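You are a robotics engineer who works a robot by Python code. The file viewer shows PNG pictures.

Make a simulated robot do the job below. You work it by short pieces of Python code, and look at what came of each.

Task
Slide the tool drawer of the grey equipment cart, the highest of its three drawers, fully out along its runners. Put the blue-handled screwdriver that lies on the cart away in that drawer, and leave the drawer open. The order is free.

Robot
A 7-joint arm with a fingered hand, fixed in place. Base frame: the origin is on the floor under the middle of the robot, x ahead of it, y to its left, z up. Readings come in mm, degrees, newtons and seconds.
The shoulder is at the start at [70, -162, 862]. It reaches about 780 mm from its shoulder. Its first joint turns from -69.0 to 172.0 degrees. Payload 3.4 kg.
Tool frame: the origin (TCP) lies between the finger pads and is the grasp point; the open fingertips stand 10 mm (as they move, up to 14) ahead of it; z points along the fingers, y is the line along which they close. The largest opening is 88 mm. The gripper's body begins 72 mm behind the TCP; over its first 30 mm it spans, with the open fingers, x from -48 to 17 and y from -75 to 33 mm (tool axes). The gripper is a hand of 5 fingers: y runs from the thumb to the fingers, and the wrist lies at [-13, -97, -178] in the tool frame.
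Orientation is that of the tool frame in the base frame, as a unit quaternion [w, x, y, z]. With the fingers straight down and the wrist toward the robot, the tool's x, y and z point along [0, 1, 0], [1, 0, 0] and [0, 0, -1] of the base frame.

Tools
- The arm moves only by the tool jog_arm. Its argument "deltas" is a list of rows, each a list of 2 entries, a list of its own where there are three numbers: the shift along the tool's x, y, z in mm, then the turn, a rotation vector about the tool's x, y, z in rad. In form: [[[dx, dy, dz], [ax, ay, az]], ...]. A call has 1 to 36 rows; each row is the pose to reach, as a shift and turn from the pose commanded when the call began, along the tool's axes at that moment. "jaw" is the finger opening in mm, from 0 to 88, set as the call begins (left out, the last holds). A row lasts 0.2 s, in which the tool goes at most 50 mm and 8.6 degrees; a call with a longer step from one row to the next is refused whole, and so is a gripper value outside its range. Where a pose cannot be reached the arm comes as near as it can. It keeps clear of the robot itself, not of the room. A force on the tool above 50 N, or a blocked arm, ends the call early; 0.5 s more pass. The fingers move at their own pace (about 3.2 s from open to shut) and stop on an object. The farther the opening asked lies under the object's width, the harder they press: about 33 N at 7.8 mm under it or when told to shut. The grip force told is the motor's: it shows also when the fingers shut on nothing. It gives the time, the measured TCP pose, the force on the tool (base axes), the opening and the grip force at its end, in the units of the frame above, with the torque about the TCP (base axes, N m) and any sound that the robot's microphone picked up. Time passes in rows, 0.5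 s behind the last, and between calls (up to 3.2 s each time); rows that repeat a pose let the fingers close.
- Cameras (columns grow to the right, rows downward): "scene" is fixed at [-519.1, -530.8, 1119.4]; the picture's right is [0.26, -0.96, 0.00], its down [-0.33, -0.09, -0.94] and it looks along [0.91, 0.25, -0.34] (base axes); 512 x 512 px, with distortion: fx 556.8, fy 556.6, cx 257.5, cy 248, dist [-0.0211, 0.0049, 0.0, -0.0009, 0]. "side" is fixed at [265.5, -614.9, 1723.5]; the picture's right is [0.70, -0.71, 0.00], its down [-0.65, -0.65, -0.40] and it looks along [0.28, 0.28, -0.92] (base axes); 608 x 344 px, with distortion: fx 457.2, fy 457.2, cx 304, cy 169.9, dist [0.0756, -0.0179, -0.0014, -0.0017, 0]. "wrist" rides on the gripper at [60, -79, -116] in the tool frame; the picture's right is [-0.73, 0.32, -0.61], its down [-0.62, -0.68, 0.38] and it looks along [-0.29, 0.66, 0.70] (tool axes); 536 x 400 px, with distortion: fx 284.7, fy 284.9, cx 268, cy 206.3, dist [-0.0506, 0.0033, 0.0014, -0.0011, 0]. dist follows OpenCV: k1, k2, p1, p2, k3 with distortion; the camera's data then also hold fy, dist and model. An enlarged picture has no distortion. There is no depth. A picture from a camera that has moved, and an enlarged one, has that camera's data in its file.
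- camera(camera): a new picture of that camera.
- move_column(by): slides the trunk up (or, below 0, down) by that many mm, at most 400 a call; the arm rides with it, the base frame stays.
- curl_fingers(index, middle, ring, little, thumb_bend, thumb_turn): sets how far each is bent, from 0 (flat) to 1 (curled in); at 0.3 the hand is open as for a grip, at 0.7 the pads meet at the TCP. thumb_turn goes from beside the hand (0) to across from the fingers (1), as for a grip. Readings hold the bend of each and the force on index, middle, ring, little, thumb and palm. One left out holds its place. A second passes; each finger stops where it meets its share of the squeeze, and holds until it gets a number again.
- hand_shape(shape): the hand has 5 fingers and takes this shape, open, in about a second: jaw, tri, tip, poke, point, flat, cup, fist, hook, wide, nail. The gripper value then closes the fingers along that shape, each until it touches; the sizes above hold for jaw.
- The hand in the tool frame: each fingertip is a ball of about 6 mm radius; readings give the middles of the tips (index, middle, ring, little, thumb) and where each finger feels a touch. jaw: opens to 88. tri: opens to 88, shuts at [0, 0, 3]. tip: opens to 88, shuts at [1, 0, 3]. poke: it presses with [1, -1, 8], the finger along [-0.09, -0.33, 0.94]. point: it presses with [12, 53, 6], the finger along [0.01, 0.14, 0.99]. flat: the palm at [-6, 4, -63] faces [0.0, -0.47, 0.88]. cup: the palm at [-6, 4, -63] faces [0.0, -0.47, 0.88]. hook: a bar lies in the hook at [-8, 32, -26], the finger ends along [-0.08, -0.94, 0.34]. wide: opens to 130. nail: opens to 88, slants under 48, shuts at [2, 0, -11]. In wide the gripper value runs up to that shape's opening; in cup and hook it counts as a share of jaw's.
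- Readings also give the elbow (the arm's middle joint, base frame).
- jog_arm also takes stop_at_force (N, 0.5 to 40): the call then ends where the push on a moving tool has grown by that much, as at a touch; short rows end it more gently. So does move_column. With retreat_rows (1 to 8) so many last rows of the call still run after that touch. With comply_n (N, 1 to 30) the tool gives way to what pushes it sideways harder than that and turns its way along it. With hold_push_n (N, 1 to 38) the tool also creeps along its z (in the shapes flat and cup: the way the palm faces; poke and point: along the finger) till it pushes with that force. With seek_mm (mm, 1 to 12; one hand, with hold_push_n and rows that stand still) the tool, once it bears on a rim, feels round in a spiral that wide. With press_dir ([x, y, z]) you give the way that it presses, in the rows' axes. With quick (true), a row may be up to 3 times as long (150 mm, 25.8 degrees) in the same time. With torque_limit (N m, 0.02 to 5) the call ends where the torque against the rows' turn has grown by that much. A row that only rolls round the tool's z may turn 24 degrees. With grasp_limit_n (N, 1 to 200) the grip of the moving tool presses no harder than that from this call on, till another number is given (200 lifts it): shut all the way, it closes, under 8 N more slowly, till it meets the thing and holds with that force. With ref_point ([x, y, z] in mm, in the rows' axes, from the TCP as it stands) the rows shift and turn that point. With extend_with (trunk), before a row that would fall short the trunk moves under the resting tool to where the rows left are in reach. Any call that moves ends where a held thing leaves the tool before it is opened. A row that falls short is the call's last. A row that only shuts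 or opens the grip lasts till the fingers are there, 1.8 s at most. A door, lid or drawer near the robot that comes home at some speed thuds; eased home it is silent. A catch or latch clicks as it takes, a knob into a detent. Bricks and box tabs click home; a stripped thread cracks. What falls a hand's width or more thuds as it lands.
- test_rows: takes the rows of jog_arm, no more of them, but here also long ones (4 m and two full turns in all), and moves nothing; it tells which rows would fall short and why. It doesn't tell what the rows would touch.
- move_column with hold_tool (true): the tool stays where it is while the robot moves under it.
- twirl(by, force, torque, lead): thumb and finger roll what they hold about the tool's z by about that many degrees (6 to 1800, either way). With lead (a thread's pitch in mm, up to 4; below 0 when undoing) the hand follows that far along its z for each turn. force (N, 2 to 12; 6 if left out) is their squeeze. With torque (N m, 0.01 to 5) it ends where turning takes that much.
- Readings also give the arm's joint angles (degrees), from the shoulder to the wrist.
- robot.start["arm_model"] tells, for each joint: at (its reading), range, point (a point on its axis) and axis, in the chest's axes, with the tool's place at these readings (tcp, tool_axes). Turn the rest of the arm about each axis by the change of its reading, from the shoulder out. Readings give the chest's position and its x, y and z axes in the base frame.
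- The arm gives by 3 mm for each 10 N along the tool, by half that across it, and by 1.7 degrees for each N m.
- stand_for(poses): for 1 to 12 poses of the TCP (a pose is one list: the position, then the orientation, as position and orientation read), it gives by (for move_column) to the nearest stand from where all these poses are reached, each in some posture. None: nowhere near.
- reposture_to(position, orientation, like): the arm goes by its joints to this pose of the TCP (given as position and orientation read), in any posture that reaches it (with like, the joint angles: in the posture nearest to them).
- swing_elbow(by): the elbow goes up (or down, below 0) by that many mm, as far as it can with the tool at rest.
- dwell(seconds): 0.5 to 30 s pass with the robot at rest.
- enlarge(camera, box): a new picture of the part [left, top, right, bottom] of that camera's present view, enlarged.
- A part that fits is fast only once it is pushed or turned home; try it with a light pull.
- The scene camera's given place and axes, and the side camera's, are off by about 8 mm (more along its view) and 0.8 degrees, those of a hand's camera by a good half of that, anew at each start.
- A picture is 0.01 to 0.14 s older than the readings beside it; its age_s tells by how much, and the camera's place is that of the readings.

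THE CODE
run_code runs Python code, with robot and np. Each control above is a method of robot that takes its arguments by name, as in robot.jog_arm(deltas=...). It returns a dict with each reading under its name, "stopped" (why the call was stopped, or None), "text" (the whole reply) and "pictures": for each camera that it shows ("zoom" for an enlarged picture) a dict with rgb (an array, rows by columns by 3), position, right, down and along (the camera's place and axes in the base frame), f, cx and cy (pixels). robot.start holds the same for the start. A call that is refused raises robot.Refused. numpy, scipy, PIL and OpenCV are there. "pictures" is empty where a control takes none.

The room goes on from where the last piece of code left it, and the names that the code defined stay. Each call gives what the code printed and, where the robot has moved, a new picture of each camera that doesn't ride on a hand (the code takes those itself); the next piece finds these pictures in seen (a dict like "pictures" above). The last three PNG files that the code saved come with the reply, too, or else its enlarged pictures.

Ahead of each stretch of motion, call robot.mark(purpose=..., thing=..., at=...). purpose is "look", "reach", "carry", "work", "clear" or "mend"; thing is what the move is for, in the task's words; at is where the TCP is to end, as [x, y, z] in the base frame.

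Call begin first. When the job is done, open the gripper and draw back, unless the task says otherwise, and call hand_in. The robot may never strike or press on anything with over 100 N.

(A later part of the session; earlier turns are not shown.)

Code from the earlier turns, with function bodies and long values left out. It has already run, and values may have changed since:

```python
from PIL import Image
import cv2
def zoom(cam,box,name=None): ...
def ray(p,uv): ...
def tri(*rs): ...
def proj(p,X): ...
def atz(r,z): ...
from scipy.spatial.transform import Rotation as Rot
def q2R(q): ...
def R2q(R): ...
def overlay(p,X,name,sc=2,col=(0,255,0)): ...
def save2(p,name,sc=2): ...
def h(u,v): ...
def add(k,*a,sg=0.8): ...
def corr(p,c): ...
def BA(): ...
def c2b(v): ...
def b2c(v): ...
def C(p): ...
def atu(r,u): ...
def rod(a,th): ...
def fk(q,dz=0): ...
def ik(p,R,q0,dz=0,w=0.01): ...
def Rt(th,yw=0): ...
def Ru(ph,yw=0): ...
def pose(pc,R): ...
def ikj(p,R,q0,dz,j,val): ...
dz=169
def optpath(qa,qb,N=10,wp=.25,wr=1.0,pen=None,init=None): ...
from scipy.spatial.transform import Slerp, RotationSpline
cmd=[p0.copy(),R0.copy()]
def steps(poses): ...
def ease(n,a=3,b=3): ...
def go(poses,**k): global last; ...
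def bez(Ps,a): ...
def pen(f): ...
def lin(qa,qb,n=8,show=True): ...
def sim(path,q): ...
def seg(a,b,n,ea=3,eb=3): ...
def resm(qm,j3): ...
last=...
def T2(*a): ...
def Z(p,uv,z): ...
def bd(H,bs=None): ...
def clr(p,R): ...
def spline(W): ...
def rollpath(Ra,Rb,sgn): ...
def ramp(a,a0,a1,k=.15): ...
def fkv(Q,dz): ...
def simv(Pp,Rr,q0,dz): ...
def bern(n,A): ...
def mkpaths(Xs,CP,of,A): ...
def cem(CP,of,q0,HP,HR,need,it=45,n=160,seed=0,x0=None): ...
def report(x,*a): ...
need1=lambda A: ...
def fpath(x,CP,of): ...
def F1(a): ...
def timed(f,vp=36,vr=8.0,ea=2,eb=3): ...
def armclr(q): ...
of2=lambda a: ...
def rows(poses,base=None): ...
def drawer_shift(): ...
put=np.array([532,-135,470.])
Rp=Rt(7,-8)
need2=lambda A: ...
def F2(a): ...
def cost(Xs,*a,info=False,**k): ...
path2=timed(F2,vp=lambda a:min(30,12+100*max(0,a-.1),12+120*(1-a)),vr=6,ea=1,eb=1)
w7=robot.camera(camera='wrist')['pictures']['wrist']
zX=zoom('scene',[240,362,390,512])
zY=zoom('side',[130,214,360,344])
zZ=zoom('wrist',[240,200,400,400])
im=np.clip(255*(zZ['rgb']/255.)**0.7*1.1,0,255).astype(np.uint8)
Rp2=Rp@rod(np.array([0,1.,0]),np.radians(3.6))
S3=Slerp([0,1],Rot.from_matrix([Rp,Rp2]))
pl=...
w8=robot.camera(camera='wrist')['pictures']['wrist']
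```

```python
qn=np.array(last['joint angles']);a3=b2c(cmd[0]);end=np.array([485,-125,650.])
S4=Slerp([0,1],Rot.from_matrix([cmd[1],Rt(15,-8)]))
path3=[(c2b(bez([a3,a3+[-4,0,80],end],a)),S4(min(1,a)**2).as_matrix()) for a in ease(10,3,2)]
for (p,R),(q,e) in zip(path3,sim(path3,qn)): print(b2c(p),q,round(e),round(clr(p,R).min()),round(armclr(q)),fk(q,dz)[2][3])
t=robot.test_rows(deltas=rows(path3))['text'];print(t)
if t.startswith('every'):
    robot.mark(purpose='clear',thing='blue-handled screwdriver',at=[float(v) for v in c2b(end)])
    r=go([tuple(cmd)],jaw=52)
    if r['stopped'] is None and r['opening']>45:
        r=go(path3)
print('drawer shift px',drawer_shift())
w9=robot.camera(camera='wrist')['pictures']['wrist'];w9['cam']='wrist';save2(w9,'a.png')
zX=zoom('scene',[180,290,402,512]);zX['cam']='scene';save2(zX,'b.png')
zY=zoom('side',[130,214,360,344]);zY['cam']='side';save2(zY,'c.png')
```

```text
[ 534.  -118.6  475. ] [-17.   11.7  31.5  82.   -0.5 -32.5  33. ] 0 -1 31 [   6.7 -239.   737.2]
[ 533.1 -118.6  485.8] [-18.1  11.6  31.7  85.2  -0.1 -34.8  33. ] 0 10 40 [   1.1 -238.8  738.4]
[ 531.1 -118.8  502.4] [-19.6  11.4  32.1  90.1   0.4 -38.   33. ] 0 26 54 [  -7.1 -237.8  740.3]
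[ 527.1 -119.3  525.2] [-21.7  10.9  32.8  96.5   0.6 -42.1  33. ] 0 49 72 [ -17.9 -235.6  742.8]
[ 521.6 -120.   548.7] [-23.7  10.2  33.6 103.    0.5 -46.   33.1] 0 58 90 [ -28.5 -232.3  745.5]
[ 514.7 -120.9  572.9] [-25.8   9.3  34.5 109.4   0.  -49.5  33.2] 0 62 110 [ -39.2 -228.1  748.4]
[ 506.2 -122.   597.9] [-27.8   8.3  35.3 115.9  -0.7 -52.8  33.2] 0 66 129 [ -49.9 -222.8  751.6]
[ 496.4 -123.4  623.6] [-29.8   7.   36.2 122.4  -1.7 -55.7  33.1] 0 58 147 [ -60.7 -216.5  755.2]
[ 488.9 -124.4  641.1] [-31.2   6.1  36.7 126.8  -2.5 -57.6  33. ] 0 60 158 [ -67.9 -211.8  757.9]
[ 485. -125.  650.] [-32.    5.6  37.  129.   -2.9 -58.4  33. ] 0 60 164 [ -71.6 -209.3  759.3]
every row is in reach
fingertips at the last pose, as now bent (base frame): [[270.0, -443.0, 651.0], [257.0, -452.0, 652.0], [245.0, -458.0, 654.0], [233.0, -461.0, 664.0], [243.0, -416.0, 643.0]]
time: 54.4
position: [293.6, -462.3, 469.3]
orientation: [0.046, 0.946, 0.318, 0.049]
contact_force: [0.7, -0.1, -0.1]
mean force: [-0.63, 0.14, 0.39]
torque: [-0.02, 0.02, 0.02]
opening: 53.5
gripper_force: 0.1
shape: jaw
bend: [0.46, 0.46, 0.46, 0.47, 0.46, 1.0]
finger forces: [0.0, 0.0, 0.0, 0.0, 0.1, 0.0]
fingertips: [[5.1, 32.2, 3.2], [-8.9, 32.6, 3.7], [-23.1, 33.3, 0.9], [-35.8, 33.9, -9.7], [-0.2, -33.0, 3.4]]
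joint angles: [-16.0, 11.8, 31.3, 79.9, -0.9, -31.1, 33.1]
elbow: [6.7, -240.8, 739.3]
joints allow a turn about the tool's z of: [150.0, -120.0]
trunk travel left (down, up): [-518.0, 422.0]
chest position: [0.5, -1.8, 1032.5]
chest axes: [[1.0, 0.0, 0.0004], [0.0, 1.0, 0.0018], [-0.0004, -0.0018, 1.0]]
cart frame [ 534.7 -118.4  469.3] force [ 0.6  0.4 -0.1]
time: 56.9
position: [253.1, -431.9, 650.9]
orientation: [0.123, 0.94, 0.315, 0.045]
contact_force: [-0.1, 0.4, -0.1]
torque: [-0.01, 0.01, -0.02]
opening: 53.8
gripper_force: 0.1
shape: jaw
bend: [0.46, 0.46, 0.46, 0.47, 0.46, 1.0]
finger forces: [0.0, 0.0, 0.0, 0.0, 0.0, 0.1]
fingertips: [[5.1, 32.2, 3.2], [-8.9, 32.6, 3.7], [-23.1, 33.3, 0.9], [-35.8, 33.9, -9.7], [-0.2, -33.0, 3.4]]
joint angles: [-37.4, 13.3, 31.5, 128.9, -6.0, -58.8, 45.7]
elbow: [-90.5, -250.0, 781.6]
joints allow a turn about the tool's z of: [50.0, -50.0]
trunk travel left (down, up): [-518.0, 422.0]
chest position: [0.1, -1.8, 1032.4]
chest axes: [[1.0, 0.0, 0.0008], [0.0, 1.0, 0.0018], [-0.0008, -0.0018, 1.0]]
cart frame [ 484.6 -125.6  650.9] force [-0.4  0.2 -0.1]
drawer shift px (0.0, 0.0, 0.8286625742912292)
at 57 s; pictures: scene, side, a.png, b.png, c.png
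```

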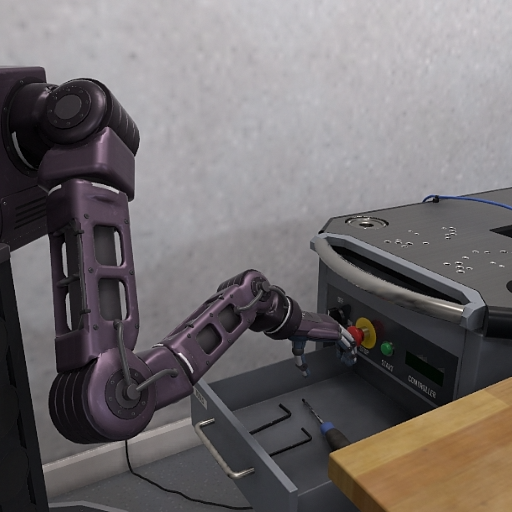

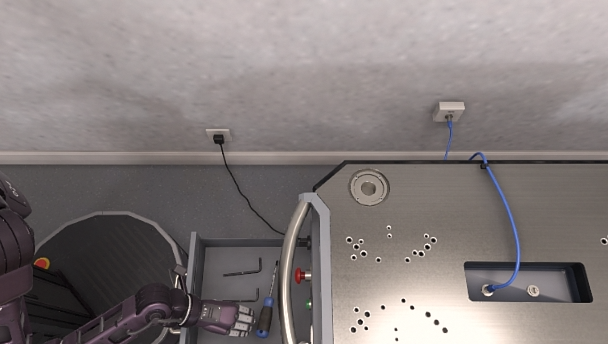

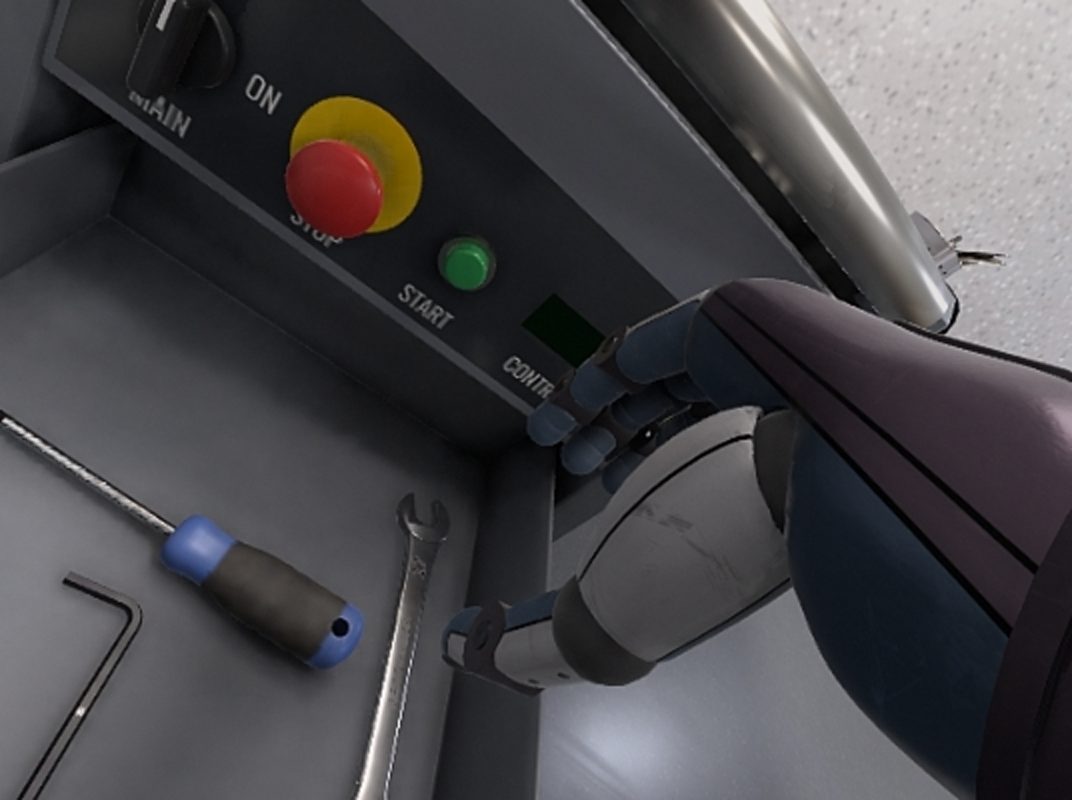

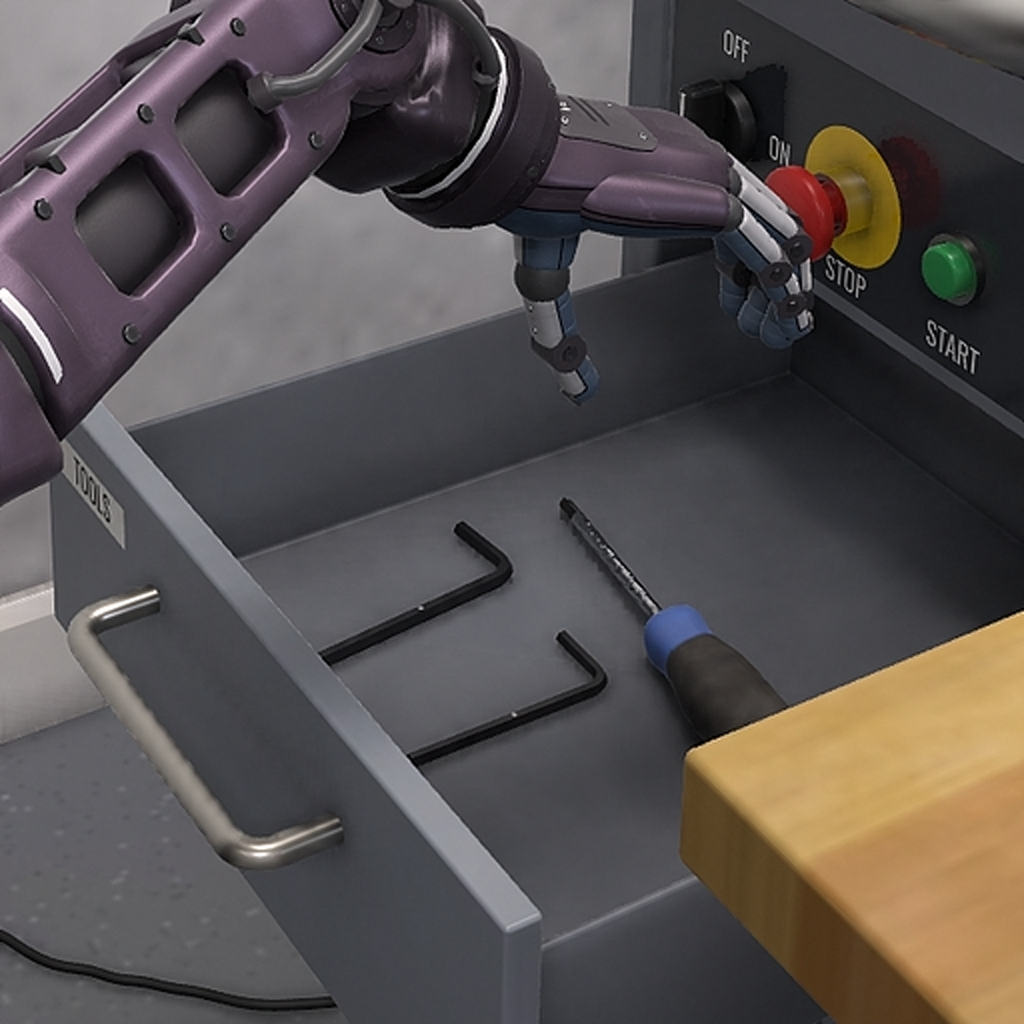

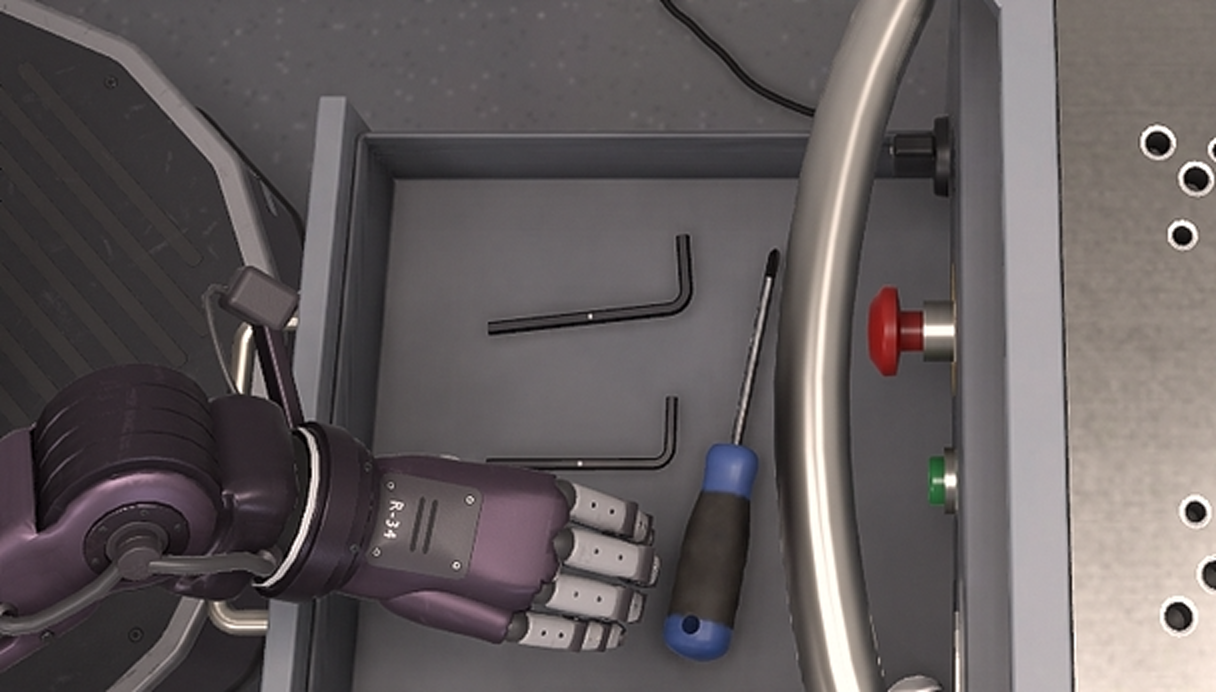

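Request:
hand_in()

```text
Handed in.
```

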